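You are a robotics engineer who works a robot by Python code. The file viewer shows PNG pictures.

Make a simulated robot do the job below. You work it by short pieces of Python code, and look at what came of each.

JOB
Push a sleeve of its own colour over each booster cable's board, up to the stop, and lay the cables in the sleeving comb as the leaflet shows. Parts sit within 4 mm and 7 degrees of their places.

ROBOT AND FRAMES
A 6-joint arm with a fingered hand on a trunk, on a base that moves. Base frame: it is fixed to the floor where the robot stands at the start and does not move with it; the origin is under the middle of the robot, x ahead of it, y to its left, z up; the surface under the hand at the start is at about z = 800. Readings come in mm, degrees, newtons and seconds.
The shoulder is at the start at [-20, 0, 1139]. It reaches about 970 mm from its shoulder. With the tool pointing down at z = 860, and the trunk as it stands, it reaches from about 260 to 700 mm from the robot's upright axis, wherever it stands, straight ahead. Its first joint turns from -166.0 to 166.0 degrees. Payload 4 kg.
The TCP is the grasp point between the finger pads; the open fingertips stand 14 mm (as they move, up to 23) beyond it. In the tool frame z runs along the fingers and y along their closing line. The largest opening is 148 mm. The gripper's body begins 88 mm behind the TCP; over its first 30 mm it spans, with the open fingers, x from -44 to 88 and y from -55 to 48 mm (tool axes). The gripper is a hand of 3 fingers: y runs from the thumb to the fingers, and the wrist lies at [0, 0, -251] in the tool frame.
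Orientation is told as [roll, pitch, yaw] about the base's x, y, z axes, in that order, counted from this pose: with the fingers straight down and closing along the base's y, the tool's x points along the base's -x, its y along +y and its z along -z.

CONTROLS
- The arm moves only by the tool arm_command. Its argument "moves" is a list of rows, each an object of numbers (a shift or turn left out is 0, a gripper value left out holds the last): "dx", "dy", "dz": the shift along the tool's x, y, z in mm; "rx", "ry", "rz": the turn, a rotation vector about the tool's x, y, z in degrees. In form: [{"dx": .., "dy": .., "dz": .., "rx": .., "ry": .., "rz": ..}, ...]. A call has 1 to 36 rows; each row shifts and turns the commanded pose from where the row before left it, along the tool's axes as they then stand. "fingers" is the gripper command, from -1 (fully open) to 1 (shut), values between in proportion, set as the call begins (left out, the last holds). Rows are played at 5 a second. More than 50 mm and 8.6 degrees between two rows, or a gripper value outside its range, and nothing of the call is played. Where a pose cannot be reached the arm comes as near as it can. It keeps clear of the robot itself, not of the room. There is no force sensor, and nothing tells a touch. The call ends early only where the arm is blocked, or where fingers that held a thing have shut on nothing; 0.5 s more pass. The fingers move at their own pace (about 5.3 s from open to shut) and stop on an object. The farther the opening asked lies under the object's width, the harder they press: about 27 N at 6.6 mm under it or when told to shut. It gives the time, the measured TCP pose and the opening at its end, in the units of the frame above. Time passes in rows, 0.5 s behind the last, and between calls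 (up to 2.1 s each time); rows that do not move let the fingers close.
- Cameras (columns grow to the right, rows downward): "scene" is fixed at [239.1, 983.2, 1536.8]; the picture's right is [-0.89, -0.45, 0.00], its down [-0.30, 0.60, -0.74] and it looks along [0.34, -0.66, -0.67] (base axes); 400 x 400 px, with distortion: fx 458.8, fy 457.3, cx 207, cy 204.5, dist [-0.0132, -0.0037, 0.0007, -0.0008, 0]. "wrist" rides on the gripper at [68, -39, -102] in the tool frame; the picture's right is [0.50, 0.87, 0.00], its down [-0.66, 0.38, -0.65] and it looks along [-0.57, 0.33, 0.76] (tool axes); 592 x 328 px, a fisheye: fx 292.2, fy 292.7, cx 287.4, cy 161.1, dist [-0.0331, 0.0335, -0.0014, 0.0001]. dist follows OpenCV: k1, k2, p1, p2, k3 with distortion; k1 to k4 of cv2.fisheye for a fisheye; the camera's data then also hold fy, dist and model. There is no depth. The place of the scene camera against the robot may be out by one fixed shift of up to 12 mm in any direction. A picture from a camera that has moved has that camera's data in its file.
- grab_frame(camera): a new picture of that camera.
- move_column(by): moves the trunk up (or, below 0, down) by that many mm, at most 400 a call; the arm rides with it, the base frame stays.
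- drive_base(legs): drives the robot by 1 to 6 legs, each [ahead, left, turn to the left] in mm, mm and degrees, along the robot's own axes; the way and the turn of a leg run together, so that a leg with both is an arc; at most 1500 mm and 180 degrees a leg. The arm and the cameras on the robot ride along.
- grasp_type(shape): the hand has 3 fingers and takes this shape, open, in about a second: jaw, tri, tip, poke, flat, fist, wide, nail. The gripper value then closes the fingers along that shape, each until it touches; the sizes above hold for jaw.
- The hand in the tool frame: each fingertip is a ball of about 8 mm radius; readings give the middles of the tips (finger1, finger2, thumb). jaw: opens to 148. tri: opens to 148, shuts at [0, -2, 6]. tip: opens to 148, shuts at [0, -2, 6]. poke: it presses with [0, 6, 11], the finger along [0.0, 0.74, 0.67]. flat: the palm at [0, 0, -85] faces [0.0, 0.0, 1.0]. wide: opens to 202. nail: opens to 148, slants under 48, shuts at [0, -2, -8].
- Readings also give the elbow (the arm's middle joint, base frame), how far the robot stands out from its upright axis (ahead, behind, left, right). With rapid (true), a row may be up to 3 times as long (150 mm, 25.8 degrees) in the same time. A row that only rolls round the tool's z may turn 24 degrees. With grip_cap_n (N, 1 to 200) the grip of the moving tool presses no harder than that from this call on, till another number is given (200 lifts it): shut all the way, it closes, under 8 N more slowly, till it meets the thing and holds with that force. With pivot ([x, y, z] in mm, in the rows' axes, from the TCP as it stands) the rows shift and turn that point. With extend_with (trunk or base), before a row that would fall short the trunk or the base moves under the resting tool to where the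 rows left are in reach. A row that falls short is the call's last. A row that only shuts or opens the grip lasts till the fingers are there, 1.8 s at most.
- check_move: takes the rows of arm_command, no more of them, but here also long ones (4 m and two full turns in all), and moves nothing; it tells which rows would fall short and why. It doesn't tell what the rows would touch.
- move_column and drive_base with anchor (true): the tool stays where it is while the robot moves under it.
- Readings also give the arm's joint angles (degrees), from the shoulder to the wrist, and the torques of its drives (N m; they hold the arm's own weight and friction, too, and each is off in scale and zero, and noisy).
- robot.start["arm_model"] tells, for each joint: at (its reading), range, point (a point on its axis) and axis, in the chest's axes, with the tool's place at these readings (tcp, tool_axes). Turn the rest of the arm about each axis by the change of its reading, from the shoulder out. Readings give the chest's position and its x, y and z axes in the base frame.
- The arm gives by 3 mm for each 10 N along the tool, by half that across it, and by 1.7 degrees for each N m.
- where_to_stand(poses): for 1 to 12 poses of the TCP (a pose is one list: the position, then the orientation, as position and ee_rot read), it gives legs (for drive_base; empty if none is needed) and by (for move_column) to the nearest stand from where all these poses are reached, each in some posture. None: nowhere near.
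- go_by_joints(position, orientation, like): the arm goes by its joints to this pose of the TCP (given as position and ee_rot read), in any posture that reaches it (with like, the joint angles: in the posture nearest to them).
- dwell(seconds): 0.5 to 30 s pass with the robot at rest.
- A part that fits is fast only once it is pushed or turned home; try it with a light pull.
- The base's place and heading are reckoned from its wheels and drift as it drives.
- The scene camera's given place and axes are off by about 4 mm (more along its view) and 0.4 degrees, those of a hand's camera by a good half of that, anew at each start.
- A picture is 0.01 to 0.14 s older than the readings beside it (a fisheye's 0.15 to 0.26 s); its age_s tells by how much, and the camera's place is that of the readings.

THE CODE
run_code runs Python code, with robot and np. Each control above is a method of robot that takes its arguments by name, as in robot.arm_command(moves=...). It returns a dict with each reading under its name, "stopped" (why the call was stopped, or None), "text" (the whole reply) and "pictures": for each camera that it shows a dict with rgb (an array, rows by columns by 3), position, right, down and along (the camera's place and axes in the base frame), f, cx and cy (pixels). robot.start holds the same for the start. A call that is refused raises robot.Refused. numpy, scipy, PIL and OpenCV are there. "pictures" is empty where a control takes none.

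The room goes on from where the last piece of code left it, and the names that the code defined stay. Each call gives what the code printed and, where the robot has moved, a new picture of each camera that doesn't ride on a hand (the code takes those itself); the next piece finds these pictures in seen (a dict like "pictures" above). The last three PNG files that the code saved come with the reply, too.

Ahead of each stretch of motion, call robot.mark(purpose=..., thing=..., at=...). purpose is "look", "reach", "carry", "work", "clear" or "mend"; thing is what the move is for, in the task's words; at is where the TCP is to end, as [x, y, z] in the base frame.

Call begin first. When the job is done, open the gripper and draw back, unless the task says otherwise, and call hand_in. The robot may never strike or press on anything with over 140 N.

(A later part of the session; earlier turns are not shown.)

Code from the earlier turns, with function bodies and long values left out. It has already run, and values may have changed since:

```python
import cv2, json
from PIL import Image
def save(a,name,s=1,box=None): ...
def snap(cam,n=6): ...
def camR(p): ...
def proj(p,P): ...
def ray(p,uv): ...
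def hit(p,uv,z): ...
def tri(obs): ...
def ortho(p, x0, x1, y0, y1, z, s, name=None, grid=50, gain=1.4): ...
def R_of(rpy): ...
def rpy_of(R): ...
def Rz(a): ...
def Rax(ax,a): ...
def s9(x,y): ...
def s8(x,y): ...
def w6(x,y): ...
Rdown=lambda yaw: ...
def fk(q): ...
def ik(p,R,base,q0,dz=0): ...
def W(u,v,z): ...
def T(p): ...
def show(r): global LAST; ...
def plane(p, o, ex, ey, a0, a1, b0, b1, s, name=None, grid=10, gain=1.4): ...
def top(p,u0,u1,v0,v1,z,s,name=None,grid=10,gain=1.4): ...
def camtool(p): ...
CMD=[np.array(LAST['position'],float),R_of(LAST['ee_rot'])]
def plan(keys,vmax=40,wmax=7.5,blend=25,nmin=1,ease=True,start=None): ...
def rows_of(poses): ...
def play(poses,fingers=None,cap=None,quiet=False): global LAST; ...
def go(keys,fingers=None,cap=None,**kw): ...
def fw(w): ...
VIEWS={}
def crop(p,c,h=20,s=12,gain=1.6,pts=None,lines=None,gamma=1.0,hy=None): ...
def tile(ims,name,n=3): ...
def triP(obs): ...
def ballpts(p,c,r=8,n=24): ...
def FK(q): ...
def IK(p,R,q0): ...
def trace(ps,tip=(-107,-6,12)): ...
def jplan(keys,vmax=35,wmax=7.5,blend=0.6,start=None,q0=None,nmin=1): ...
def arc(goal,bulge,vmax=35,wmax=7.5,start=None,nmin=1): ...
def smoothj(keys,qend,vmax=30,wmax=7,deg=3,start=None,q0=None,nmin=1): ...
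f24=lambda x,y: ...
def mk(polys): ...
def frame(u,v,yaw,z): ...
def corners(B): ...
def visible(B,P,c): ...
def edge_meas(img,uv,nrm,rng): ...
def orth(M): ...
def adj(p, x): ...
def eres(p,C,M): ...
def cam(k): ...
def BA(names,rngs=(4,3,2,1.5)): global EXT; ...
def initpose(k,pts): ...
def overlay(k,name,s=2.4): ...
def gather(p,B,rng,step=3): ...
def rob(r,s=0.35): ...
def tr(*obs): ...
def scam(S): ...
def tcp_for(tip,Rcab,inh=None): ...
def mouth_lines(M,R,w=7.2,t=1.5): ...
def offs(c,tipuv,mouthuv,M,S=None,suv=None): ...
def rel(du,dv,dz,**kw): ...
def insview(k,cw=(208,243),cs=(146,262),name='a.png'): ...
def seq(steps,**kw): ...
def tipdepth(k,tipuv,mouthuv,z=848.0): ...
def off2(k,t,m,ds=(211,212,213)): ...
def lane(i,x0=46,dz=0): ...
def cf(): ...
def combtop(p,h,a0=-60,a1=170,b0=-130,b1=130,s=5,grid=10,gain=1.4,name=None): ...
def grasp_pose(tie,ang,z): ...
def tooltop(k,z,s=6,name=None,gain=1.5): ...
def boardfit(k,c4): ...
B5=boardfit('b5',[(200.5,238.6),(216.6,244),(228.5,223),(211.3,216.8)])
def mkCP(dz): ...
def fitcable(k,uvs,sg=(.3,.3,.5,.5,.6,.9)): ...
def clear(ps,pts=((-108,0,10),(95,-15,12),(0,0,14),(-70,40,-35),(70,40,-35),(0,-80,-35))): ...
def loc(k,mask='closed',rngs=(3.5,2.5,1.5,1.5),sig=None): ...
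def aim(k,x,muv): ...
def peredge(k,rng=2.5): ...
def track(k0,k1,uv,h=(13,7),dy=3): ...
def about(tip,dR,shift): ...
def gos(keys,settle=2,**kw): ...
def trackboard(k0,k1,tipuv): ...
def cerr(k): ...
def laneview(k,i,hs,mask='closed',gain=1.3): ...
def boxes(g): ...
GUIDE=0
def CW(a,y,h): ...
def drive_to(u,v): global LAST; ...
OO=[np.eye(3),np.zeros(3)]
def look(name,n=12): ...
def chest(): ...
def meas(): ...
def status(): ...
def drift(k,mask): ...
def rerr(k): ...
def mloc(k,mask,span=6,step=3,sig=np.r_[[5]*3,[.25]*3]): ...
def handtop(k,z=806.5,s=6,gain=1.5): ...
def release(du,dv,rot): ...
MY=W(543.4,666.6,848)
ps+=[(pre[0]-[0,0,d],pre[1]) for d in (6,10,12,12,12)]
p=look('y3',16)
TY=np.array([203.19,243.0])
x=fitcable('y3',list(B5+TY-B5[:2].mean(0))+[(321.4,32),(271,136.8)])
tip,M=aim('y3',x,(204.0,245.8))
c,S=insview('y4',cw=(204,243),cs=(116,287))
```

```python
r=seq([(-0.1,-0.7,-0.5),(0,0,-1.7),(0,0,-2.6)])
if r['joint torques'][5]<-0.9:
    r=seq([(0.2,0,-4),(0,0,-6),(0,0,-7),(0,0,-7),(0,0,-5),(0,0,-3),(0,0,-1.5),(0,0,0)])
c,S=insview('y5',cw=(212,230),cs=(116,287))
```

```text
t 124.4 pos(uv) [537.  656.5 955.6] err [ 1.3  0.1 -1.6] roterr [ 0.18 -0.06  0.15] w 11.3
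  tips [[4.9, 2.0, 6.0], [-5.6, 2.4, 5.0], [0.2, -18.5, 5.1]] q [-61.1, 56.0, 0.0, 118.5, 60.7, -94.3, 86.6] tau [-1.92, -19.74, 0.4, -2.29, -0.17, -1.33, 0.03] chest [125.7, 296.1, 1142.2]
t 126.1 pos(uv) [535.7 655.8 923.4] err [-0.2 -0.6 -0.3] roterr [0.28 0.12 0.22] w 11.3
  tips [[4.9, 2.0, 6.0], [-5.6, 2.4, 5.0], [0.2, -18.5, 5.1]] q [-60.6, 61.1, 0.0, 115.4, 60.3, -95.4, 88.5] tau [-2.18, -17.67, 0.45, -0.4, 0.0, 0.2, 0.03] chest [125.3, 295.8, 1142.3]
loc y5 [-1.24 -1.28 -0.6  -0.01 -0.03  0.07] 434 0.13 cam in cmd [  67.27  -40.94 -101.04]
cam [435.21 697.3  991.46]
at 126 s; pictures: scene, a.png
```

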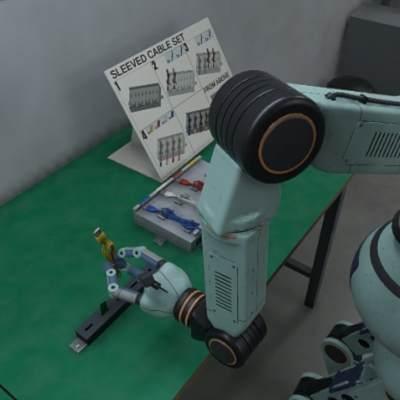

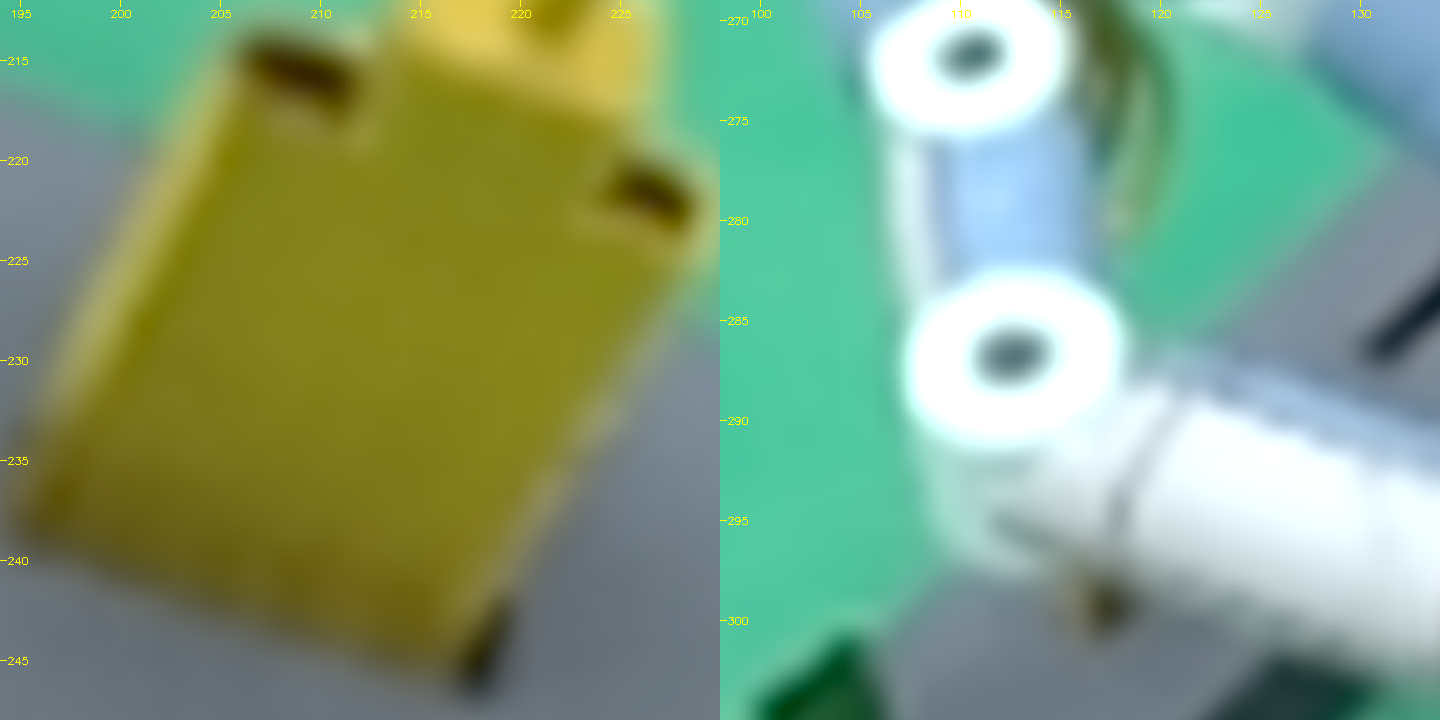

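```python
r=seq([(0,0,-1.3),(0,0,-1.3),(0,0,0),(0,0,0),(0,0,3),(0,0,4),(0,0,4)])
c,S=insview('y6',cw=(212,230),cs=(116,287))
INH=np.array([-108.9,-5.6,8.2,0.3,-0.2,-1.0])
g=tcp_for(*lane(3,x0=47.5,dz=25))
up=(CMD[0]+[0,0,30],CMD[1])
ps1=plan([up],vmax=10.1,ease=False)
ps=ps1+smoothj(arc(g,W(18,0,48),start=up),[6,35,0,111,2,29,82],start=up)
clear(ps,((-117,-6,8),(95,-18,12),(0,0,14),(-70,40,-35),(0,-80,-35)))
print(robot.check_move(moves=rows_of(ps))['text'])
```

```text
t 127.9 pos(uv) [537.9 655.8 930. ] err [ 2.  -0.6 -2.1] roterr [ 0.08 -0.12  0.06] w 11.4
  tips [[4.9, 2.0, 6.0], [-5.6, 2.4, 5.0], [0.2, -18.5, 5.1]] q [-60.6, 59.8, 0.0, 116.3, 60.4, -95.0, 88.0] tau [-2.45, -19.88, 0.48, -2.03, -0.05, -1.28, 0.03] chest [125.6, 296.0, 1142.2]
loc y6 [-1.86 -0.54  0.69  0.   -0.05  0.12] 428 0.12 cam in cmd [  64.66  -39.87 -100.41]
cam [435.84 696.27 997.22]
[545. 665. 825.] | [ 548.  672. 1038.] | [550. 656. 942.] | [501. 619. 871.] | [502. 737. 944.]
[545. 665. 835.] | [ 548.  672. 1048.] | [550. 656. 952.] | [501. 619. 881.] | [502. 737. 954.]
[545. 665. 845.] | [ 548.  672. 1058.] | [550. 656. 962.] | [501. 619. 891.] | [502. 737. 964.]
[544. 654. 848.] | [ 558.  661. 1060.] | [555. 645. 965.] | [502. 608. 896.] | [508. 726. 969.]
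[539. 628. 854.] | [ 576.  635. 1063.] | [563. 619. 969.] | [503. 581. 906.] | [516. 700. 978.]
[531. 600. 859.] | [ 590.  607. 1063.] | [567. 591. 970.] | [501. 554. 915.] | [522. 672. 985.]
[523. 573. 863.] | [ 603.  579. 1060.] | [570. 564. 970.] | [498. 527. 922.] | [527. 645. 989.]
[515. 545. 866.] | [ 615.  551. 1054.] | [573. 536. 968.] | [496. 499. 927.] | [532. 617. 991.]
[508. 518. 869.] | [ 626.  524. 1046.] | [576. 509. 965.] | [496. 472. 931.] | [537. 590. 992.]
[502. 494. 872.] | [ 636.  500. 1037.] | [578. 484. 960.] | [496. 447. 935.] | [542. 565. 992.]
[497. 471. 874.] | [ 644.  476. 1027.] | [581. 461. 955.] | [497. 423. 937.] | [546. 541. 991.]
[492. 448. 876.] | [ 652.  454. 1015.] | [583. 439. 949.] | [498. 400. 938.] | [551. 518. 989.]
[487. 425. 877.] | [ 658.  431. 1002.] | [584. 416. 942.] | [498. 376. 937.] | [554. 494. 985.]
[480. 401. 877.] | [663. 407. 985.] | [583. 392. 933.] | [498. 352. 936.] | [558. 470. 979.]
[474. 376. 877.] | [666. 382. 966.] | [581. 367. 922.] | [497. 327. 933.] | [561. 444. 971.]
[467. 351. 876.] | [668. 357. 945.] | [579. 342. 909.] | [496. 301. 929.] | [563. 419. 960.]
[461. 326. 873.] | [668. 332. 921.] | [576. 317. 895.] | [496. 277. 924.] | [566. 395. 947.]
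[458. 302. 870.] | [668. 309. 896.] | [574. 293. 880.] | [497. 254. 917.] | [569. 372. 931.]
[455. 279. 865.] | [667. 285. 871.] | [572. 270. 865.] | [499. 231. 910.] | [572. 349. 914.]
[454. 268. 864.] | [666. 274. 861.] | [570. 259. 858.] | [499. 221. 907.] | [572. 339. 907.]
every row is in reach
fingertips at the last pose, as now bent (base frame): [[609.0, 166.0, 866.0], [600.0, 168.0, 865.0], [608.0, 186.0, 865.0]]
at 128 s; pictures: scene, a.png
```

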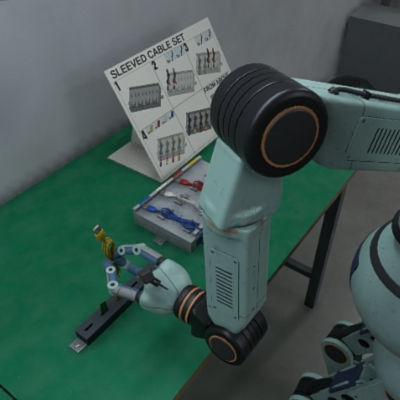

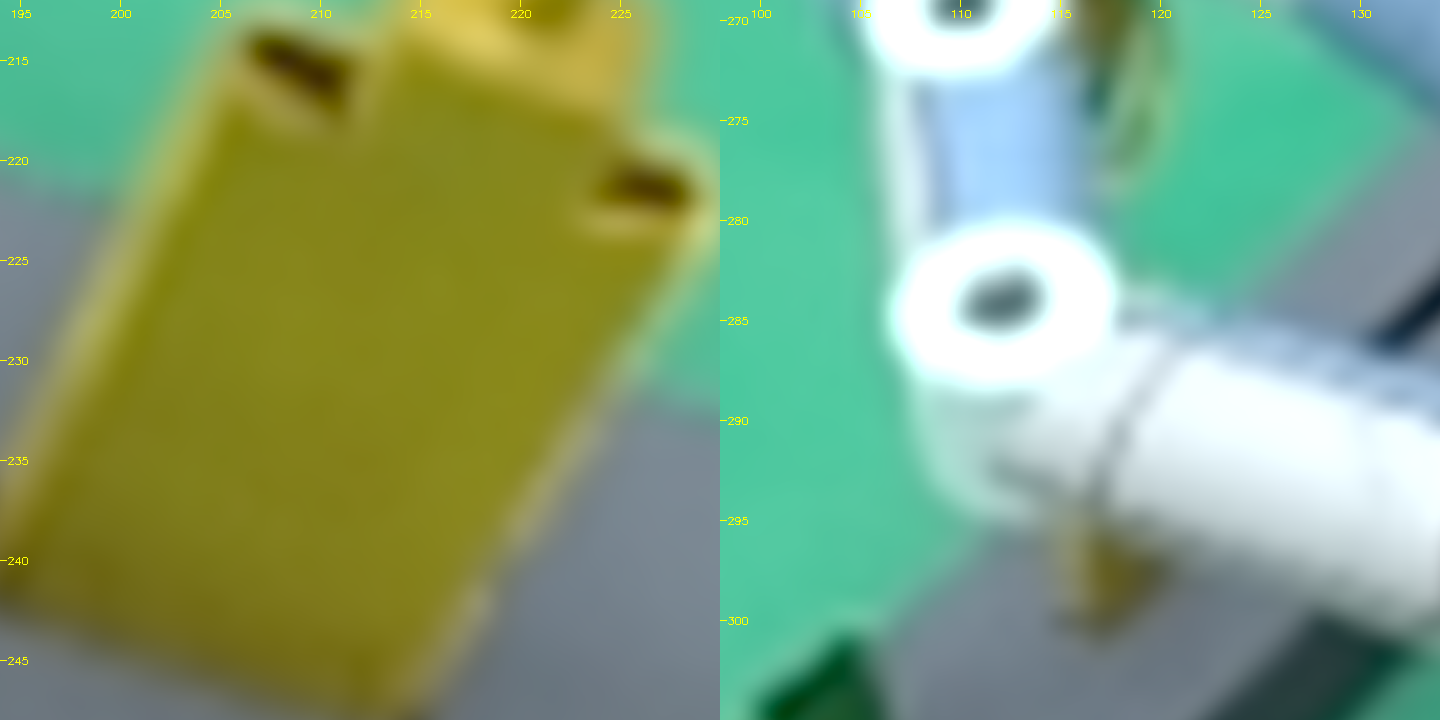

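```python
robot.mark(purpose='carry',thing='yellow booster cable with its sleeve',at=tcp_for(*lane(3,46.5,1.5))[0].tolist())
r=play(ps+[(g[0]-[0,0,d],g[1]) for d in (2.5,4,4)])
c,S=laneview('y7',3,(24.5,6))
overlay('y7','a.png'); print(rerr('y7'))
```

```text
t 132.6 pos(uv) [569.4 257.7 866.3] err [-1. -1. -2.] roterr [0.2  0.3  0.02] w 11.4
  tips [[4.9, 2.0, 6.0], [-5.6, 2.4, 5.0], [0.2, -18.5, 5.1]] q [5.6, 32.6, 0.0, 112.4, 1.0, 27.7, 84.5] tau [-0.36, -18.39, 0.2, -4.34, -0.14, -0.2, 0.05] chest [125.7, 296.1, 1142.2]
loc y7 [-0.89 -1.16  0.1   0.03 -0.03  0.01] 49 0.12 cam in cmd [  67.05  -39.09 -100.61]
[-1.23  0.42 -1.1 ]
[ 0.13 -0.22  0.05]
at 133 s; pictures: scene, b.png, a.png
```

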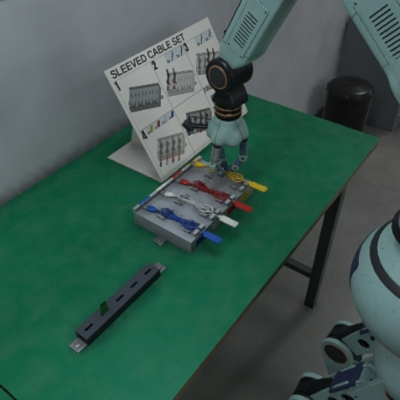

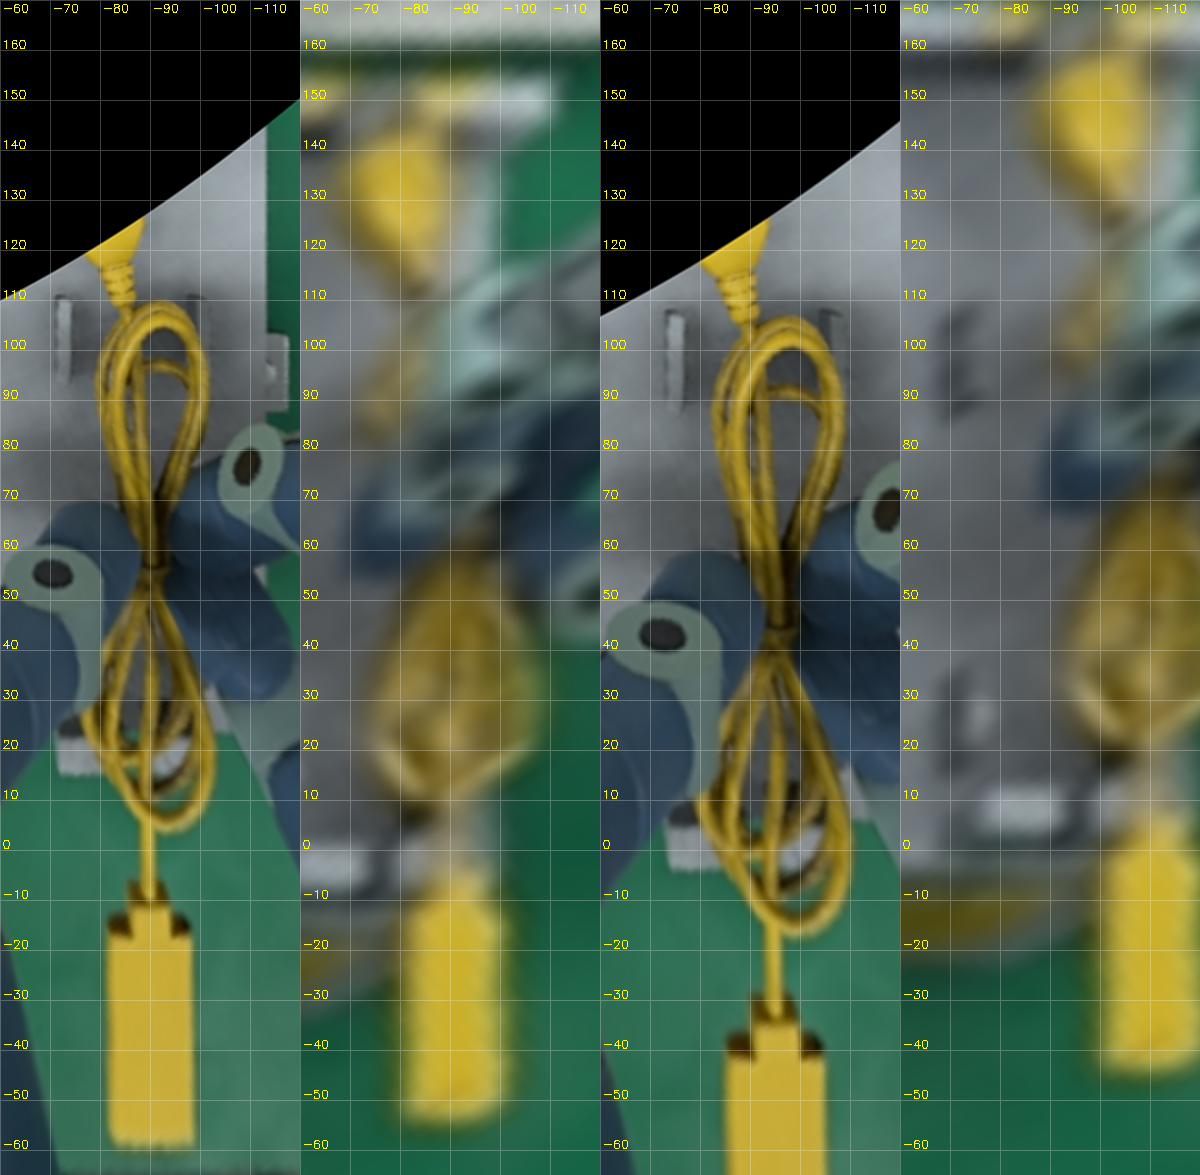

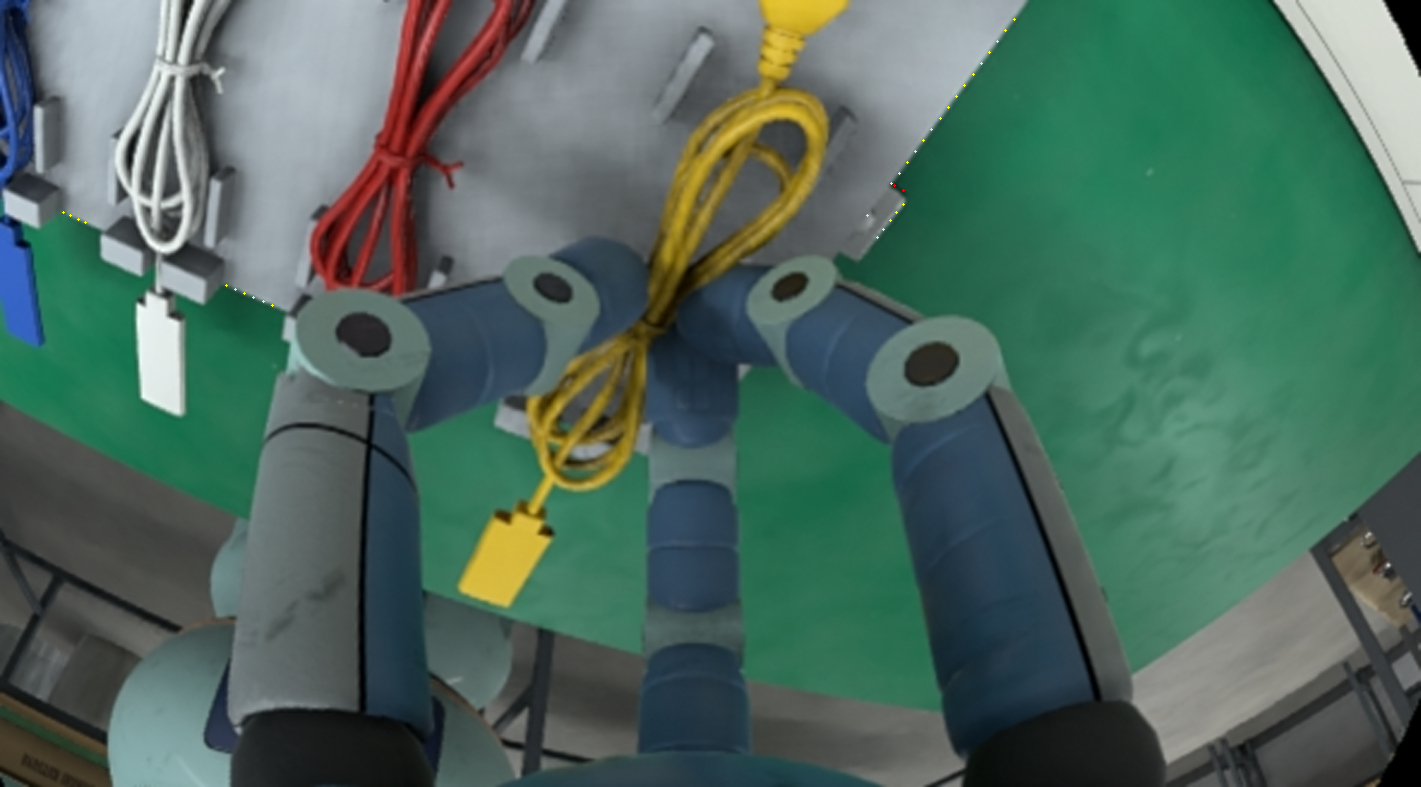

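```python
print(T(CMD[0]))
```

```text
[570.4  258.7  868.26]
at 133 s; pictures: none, as the robot has not moved
```

```python
dz=849.8-CMD[0][2]
robot.mark(purpose='carry',thing='yellow booster cable',at=[float(x) for x in CMD[0]+W(0.3,-0.3,dz)])
r=gos([(CMD[0]+W(0.3,-0.3,-4),CMD[1]),(CMD[0]+W(0.3,-0.3,dz),CMD[1])],settle=1,vmax=6,blend=3)
c,S=laneview('y8',3,(6.5,8.5))
```

```text
t 134.1 pos(uv) [570.5 259.3 852.8] err [-0.2  0.9  3. ] roterr [ 0.3   0.4  -0.08] w 12.1
  tips [[5.4, 3.1, 4.6], [-5.6, 2.4, 5.0], [0.2, -18.5, 5.1]] q [5.5, 34.6, 0.0, 111.9, 1.3, 26.2, 84.1] tau [-0.15, -11.83, 0.46, -3.1, 0.07, -0.45, -0.02] chest [124.0, 295.8, 1142.5]
loc y8 [-0.09 -0.4  -0.    0.   -0.    0.01] 57 0.11 cam in cmd [  68.82  -39.71 -105.25]
[0.53 1.01 3.55]
at 134 s; pictures: scene, b.png
```

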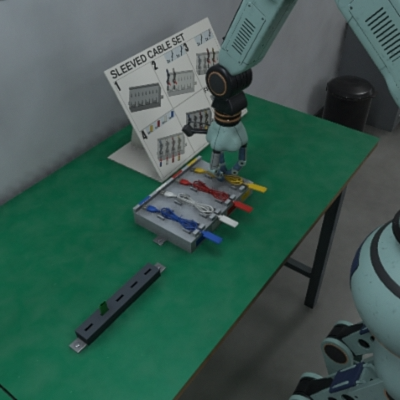

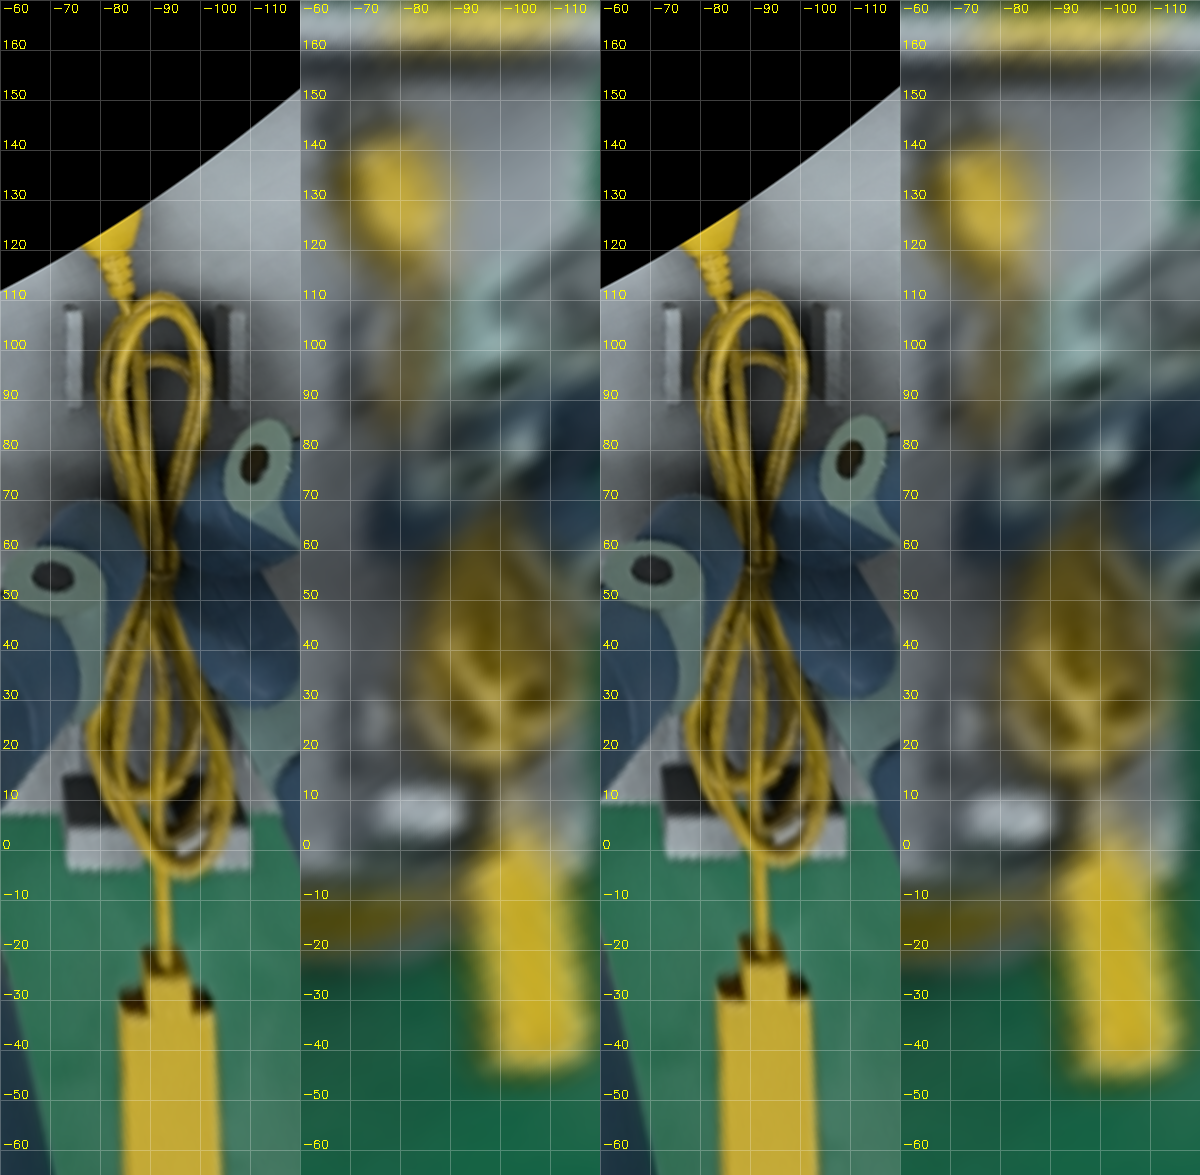

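```python
print(list(VIEWS.keys()))
def big(k,name,s=2.2,g=1.5):
    Image.fromarray(cv2.resize(np.clip(VIEWS[k]['rgb']*g,0,255).astype(np.uint8),None,fx=s,fy=s,interpolation=cv2.INTER_CUBIC)).save(name)
big('y8','a.png'); big('y7','b.png')
S8=VIEWS['y8']['S']['rgb']; S7=VIEWS['y7']['S']['rgb']
ims=[cv2.resize(np.clip(x[140:260,130:280]*1.4,0,255).astype(np.uint8),None,fx=6,fy=6,interpolation=cv2.INTER_CUBIC) for x in (S7,S8)]
Image.fromarray(np.hstack(ims)).save('c.png')
```

```text
['W0', 'W1', 'b1', 'b2', 'b3', 'b4', 'b5', 'S0', 'b6', 'b7', 'b8', 'b9', 'b10', 'b11', 'b12', 'b13', 'b14', 'b15', 'b16', 'b17', 'b18', 'w1', 'w2', 'w3', 'w3b', 'w4', 'w5', 'w6', 'w7', 'w8', 'w9', 'w10', 'w11', 'w12', 'w13', 'w14', 'w15', 'w16', 'w17', 'r0', 'r1', 'r2', 'r3', 'r4', 'r5', 'r6', 'r7', 'r8', 'r9', 'y0', 'y1', 'y2', 'y3', 'y4', 'y5', 'y6', 'y7', 'y8']
at 134 s; pictures: a.png, b.png, c.png
```

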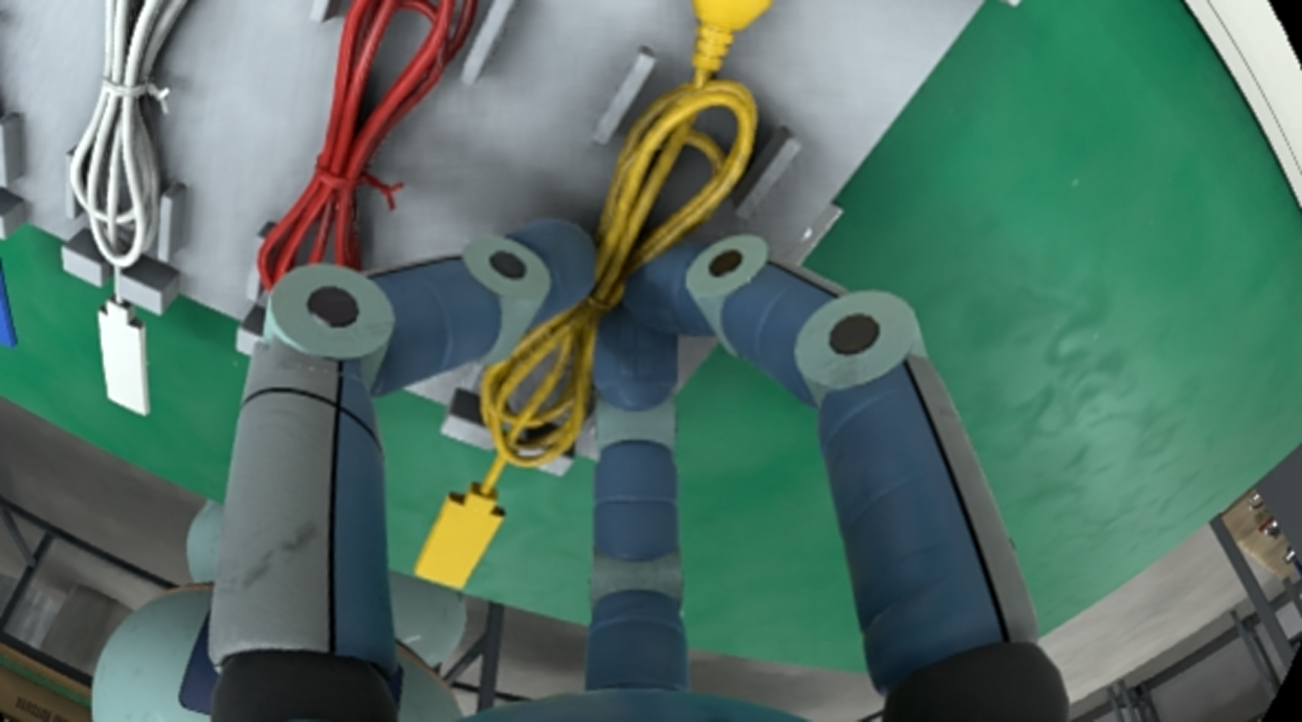

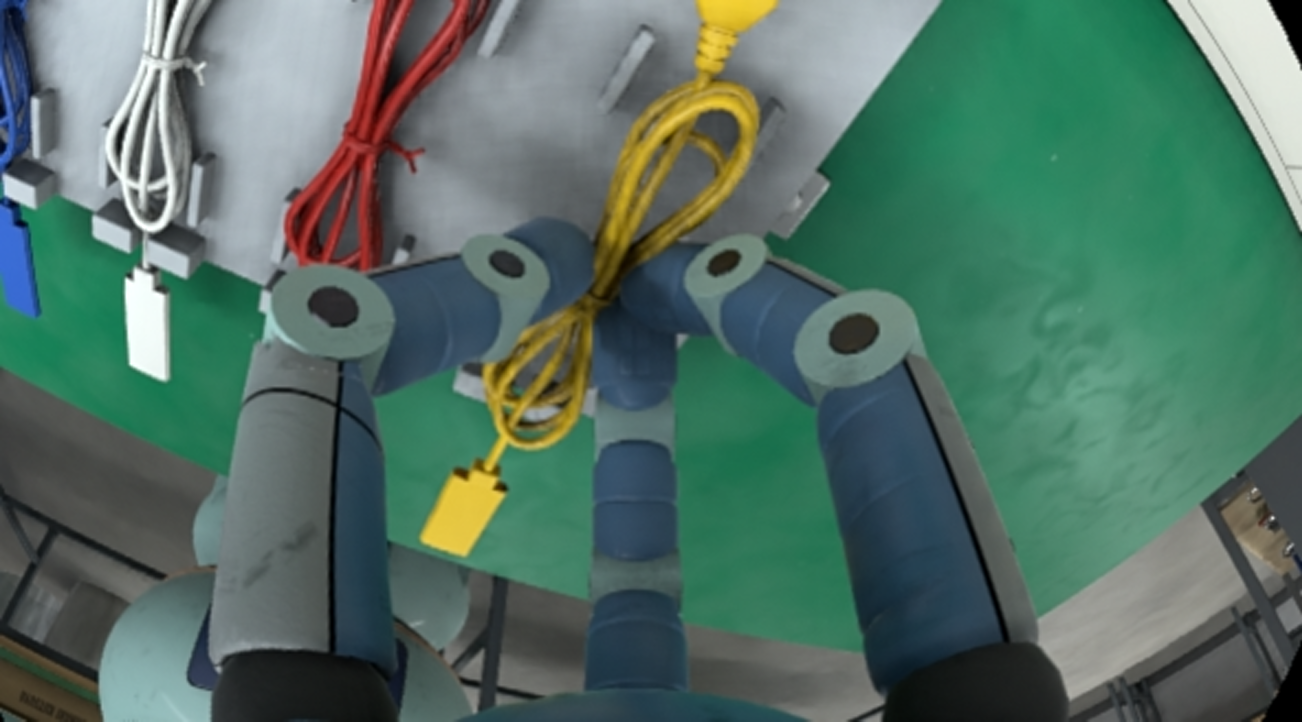

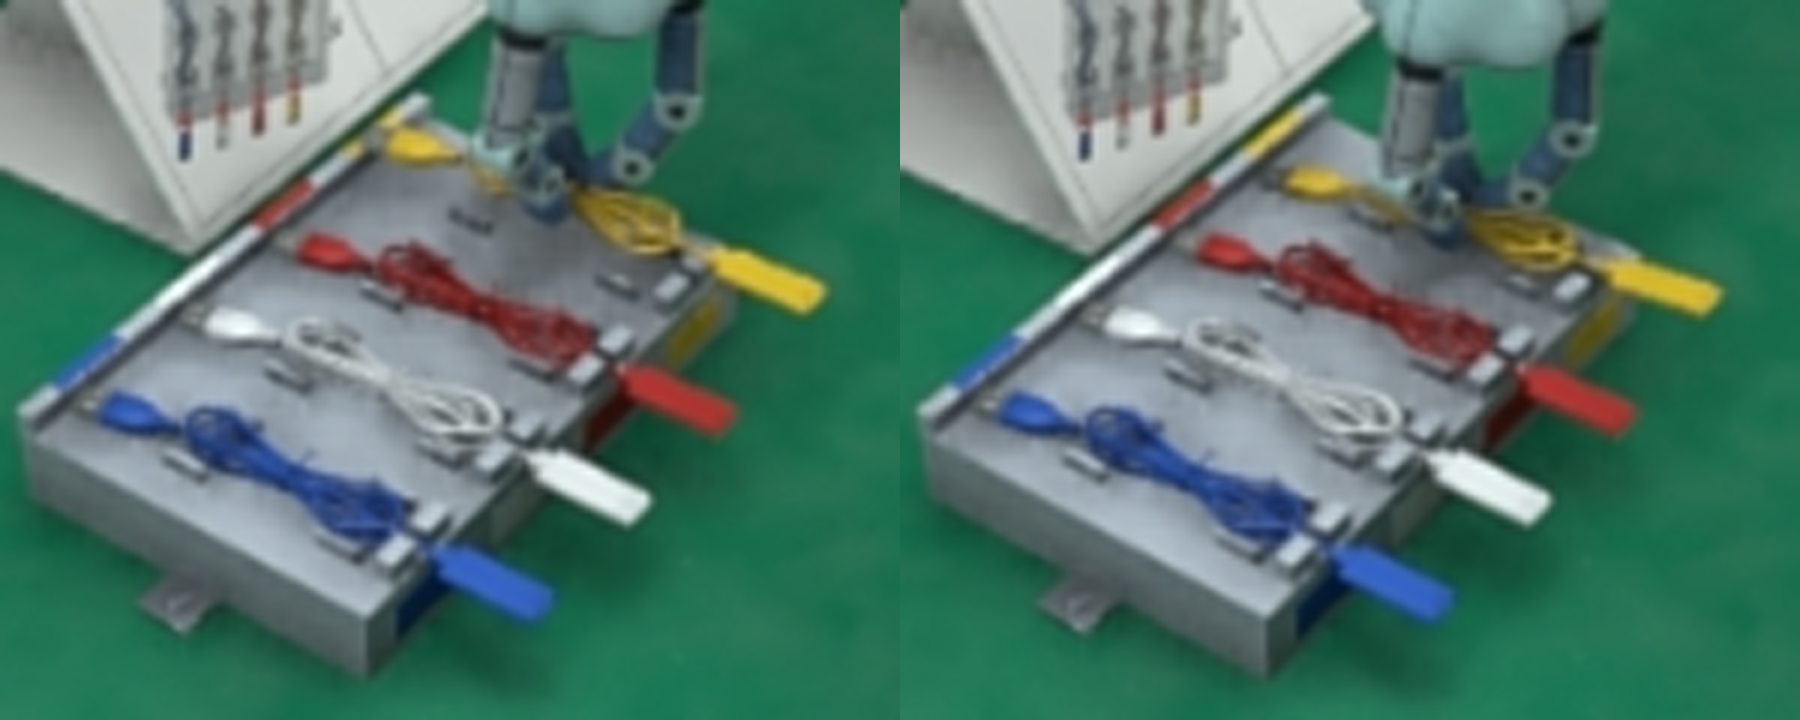

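```python
print(GUIDE if 'GUIDE' in globals() else None)
for k in ['y0','y1','y2','y3','r1','r2','r3','w2','w3']:
    print(k, T(VIEWS[k]['cmd'][0]).round(1), VIEWS[k]['rd']['gripper_width'])
tile([combtop(cam('y8'),h,-65,170,-125,60,4,gain=1.4) for h in (0,8)],'a.png',2)
tile([combtop(cam('y7'),h,-65,170,-125,60,4,gain=1.4) for h in (8,25)],'b.png',2)
```

```text
0
y0 [571.4 181.3 901.7] 52.2
y1 [ 618.8 -146.6  850. ] 52.2
y2 [ 616.2 -149.7  814.8] 11.3
y3 [534.  659.1 966.8] 11.3
r1 [812.2 511.5 850. ] 52.5
r2 [811.7 508.6 814.6] 9.6
r3 [536.  740.9 961.1] 9.8
w2 [405.5 254.6 814.6] 10.6
w3 [533.4 620.7 963.1] 10.5
at 134 s; pictures: a.png, b.png
```

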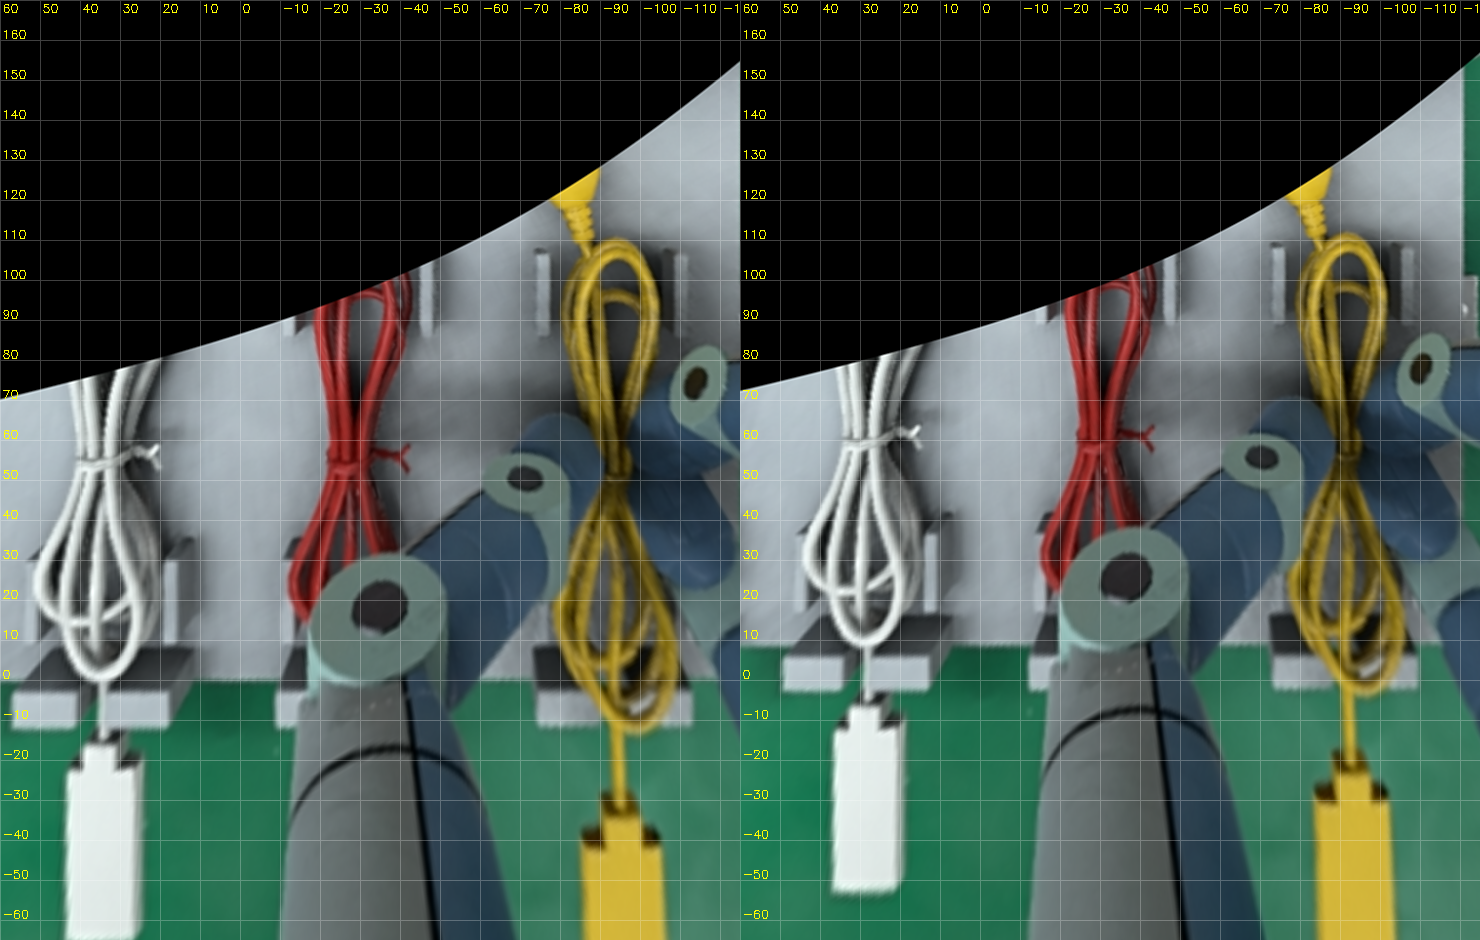

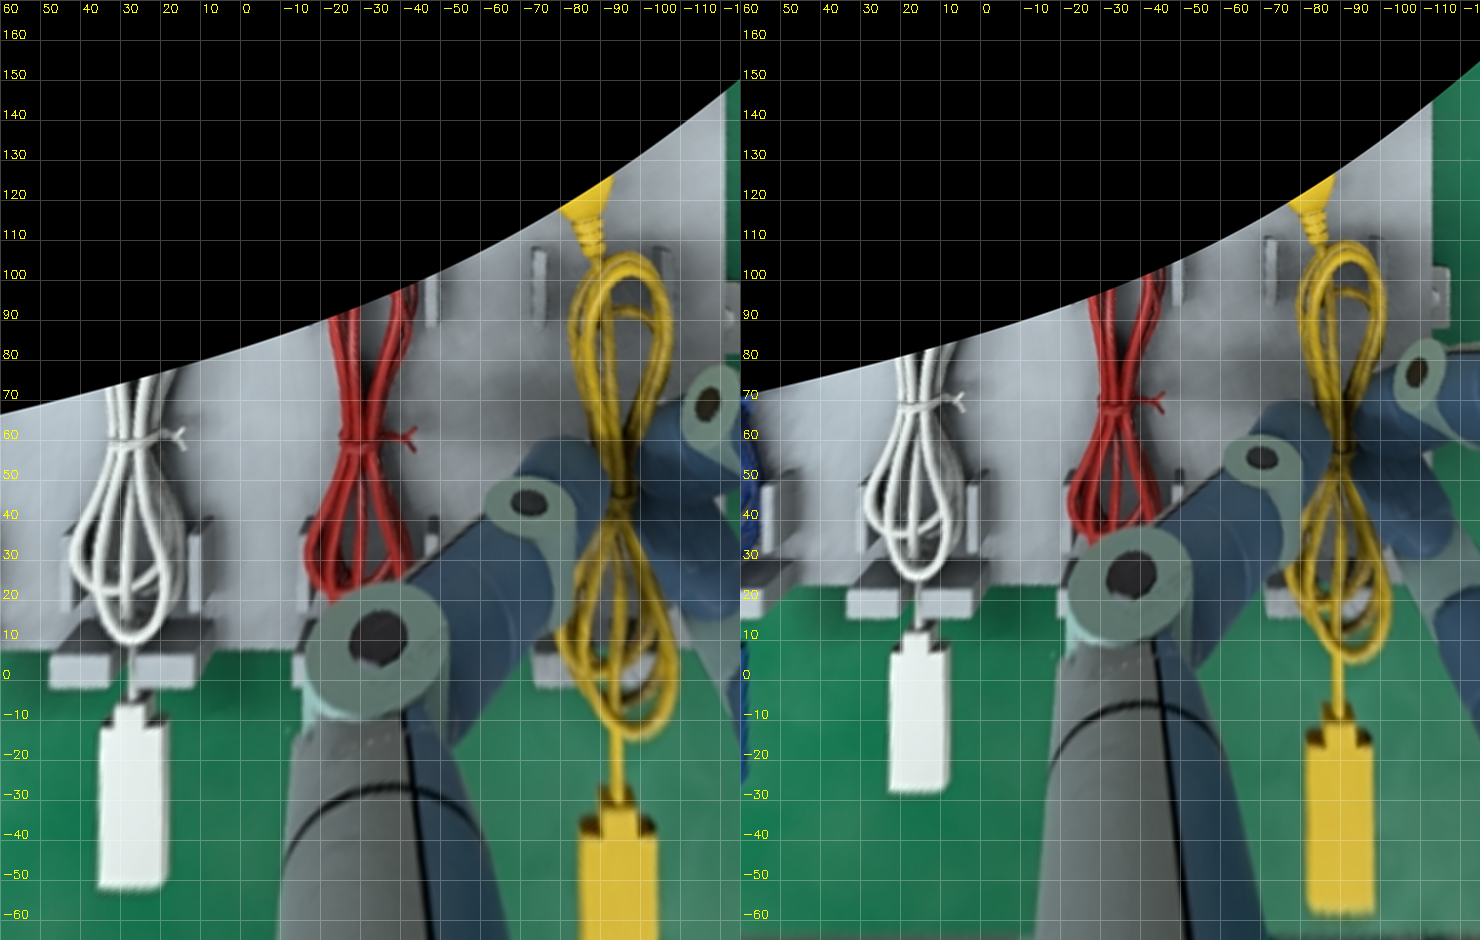

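```python
print(MY); print(TY)
tile([handtop('y1'),handtop('y2'),handtop('r1'),handtop('w1')],'a.png',4)
combtop(scam(VIEWS['y8']['S']),6.5,name='b.png')
```

```text
[639.99 574.5  848.  ]
[203.19 243.  ]
y1 tcp [ 613.35 -146.73  848.86]
y2 tcp [ 618.33 -149.6   813.68]
r1 tcp [809.94 508.69 850.93]
w1 tcp [410.77 256.2  851.52]
at 134 s; pictures: b.png
```

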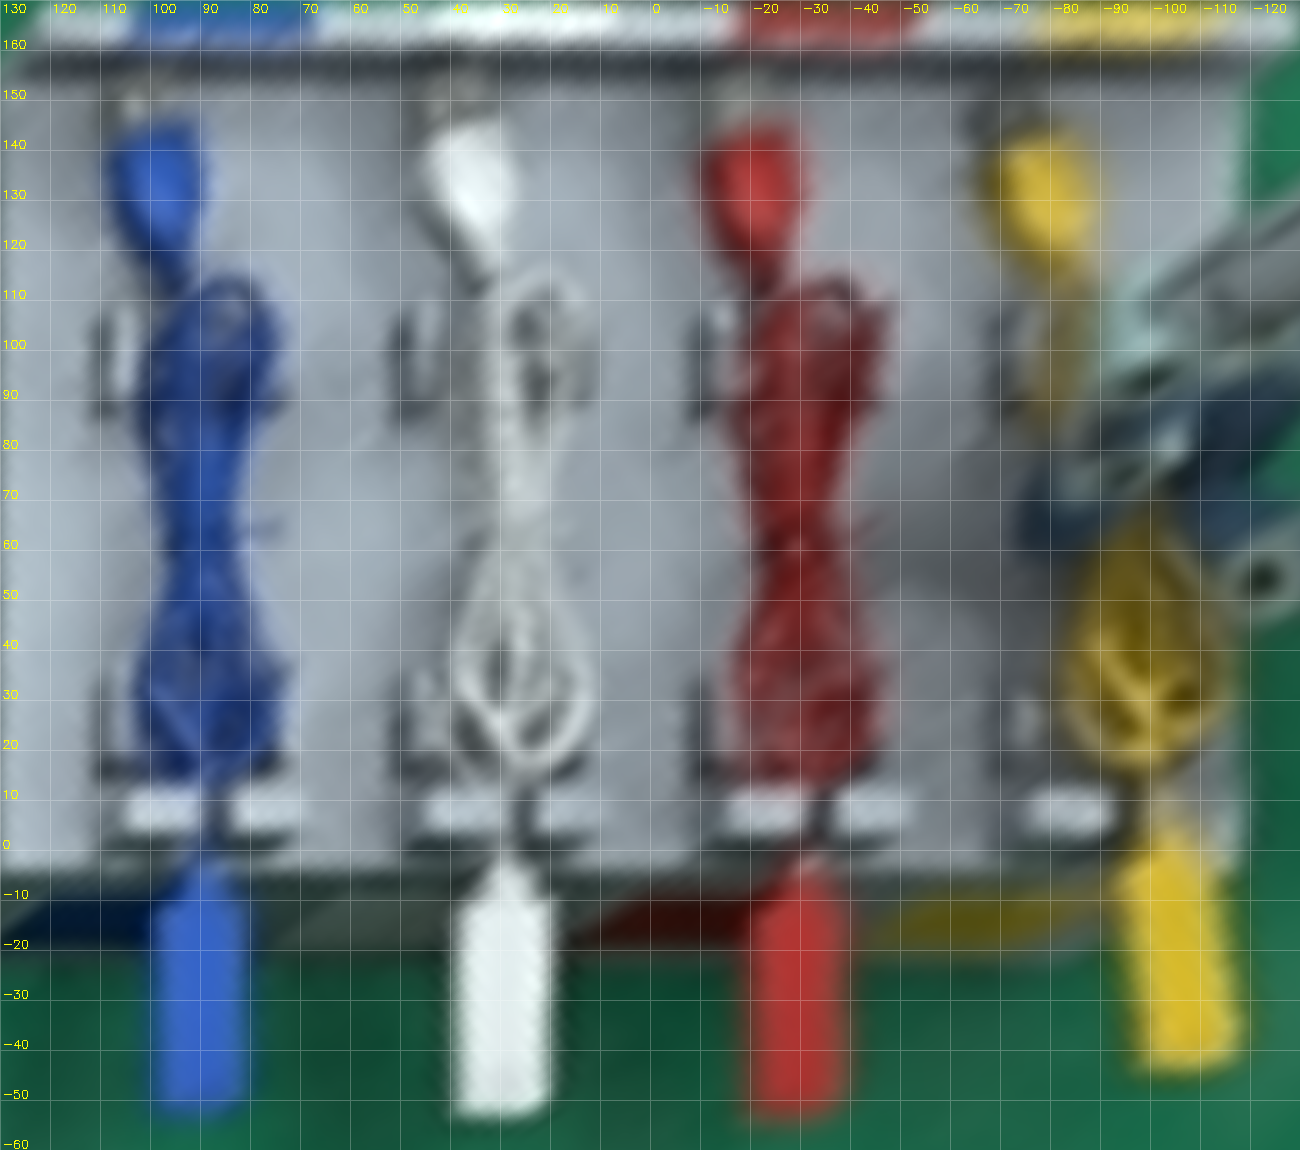

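```python
tile([handtop('y1'),handtop('y2'),handtop('r1'),handtop('w1')],'d.png',4)
c=cam('y8'); S=scam(VIEWS['y8']['S'])
tile([combtop(q,h,-75,70,-120,-60,4,gain=1.3) for h in (17,20,23) for q in (c,S)],'e.png',6)
tile([crop(c,(232,205),50,8,1.6,hy=70),crop(cam('y7'),(232,205),50,8,1.6,hy=70)],'f.png',2)
```

```text
y1 tcp [ 613.35 -146.73  848.86]
y2 tcp [ 618.33 -149.6   813.68]
r1 tcp [809.94 508.69 850.93]
w1 tcp [410.77 256.2  851.52]
at 134 s; pictures: e.png, f.png
```

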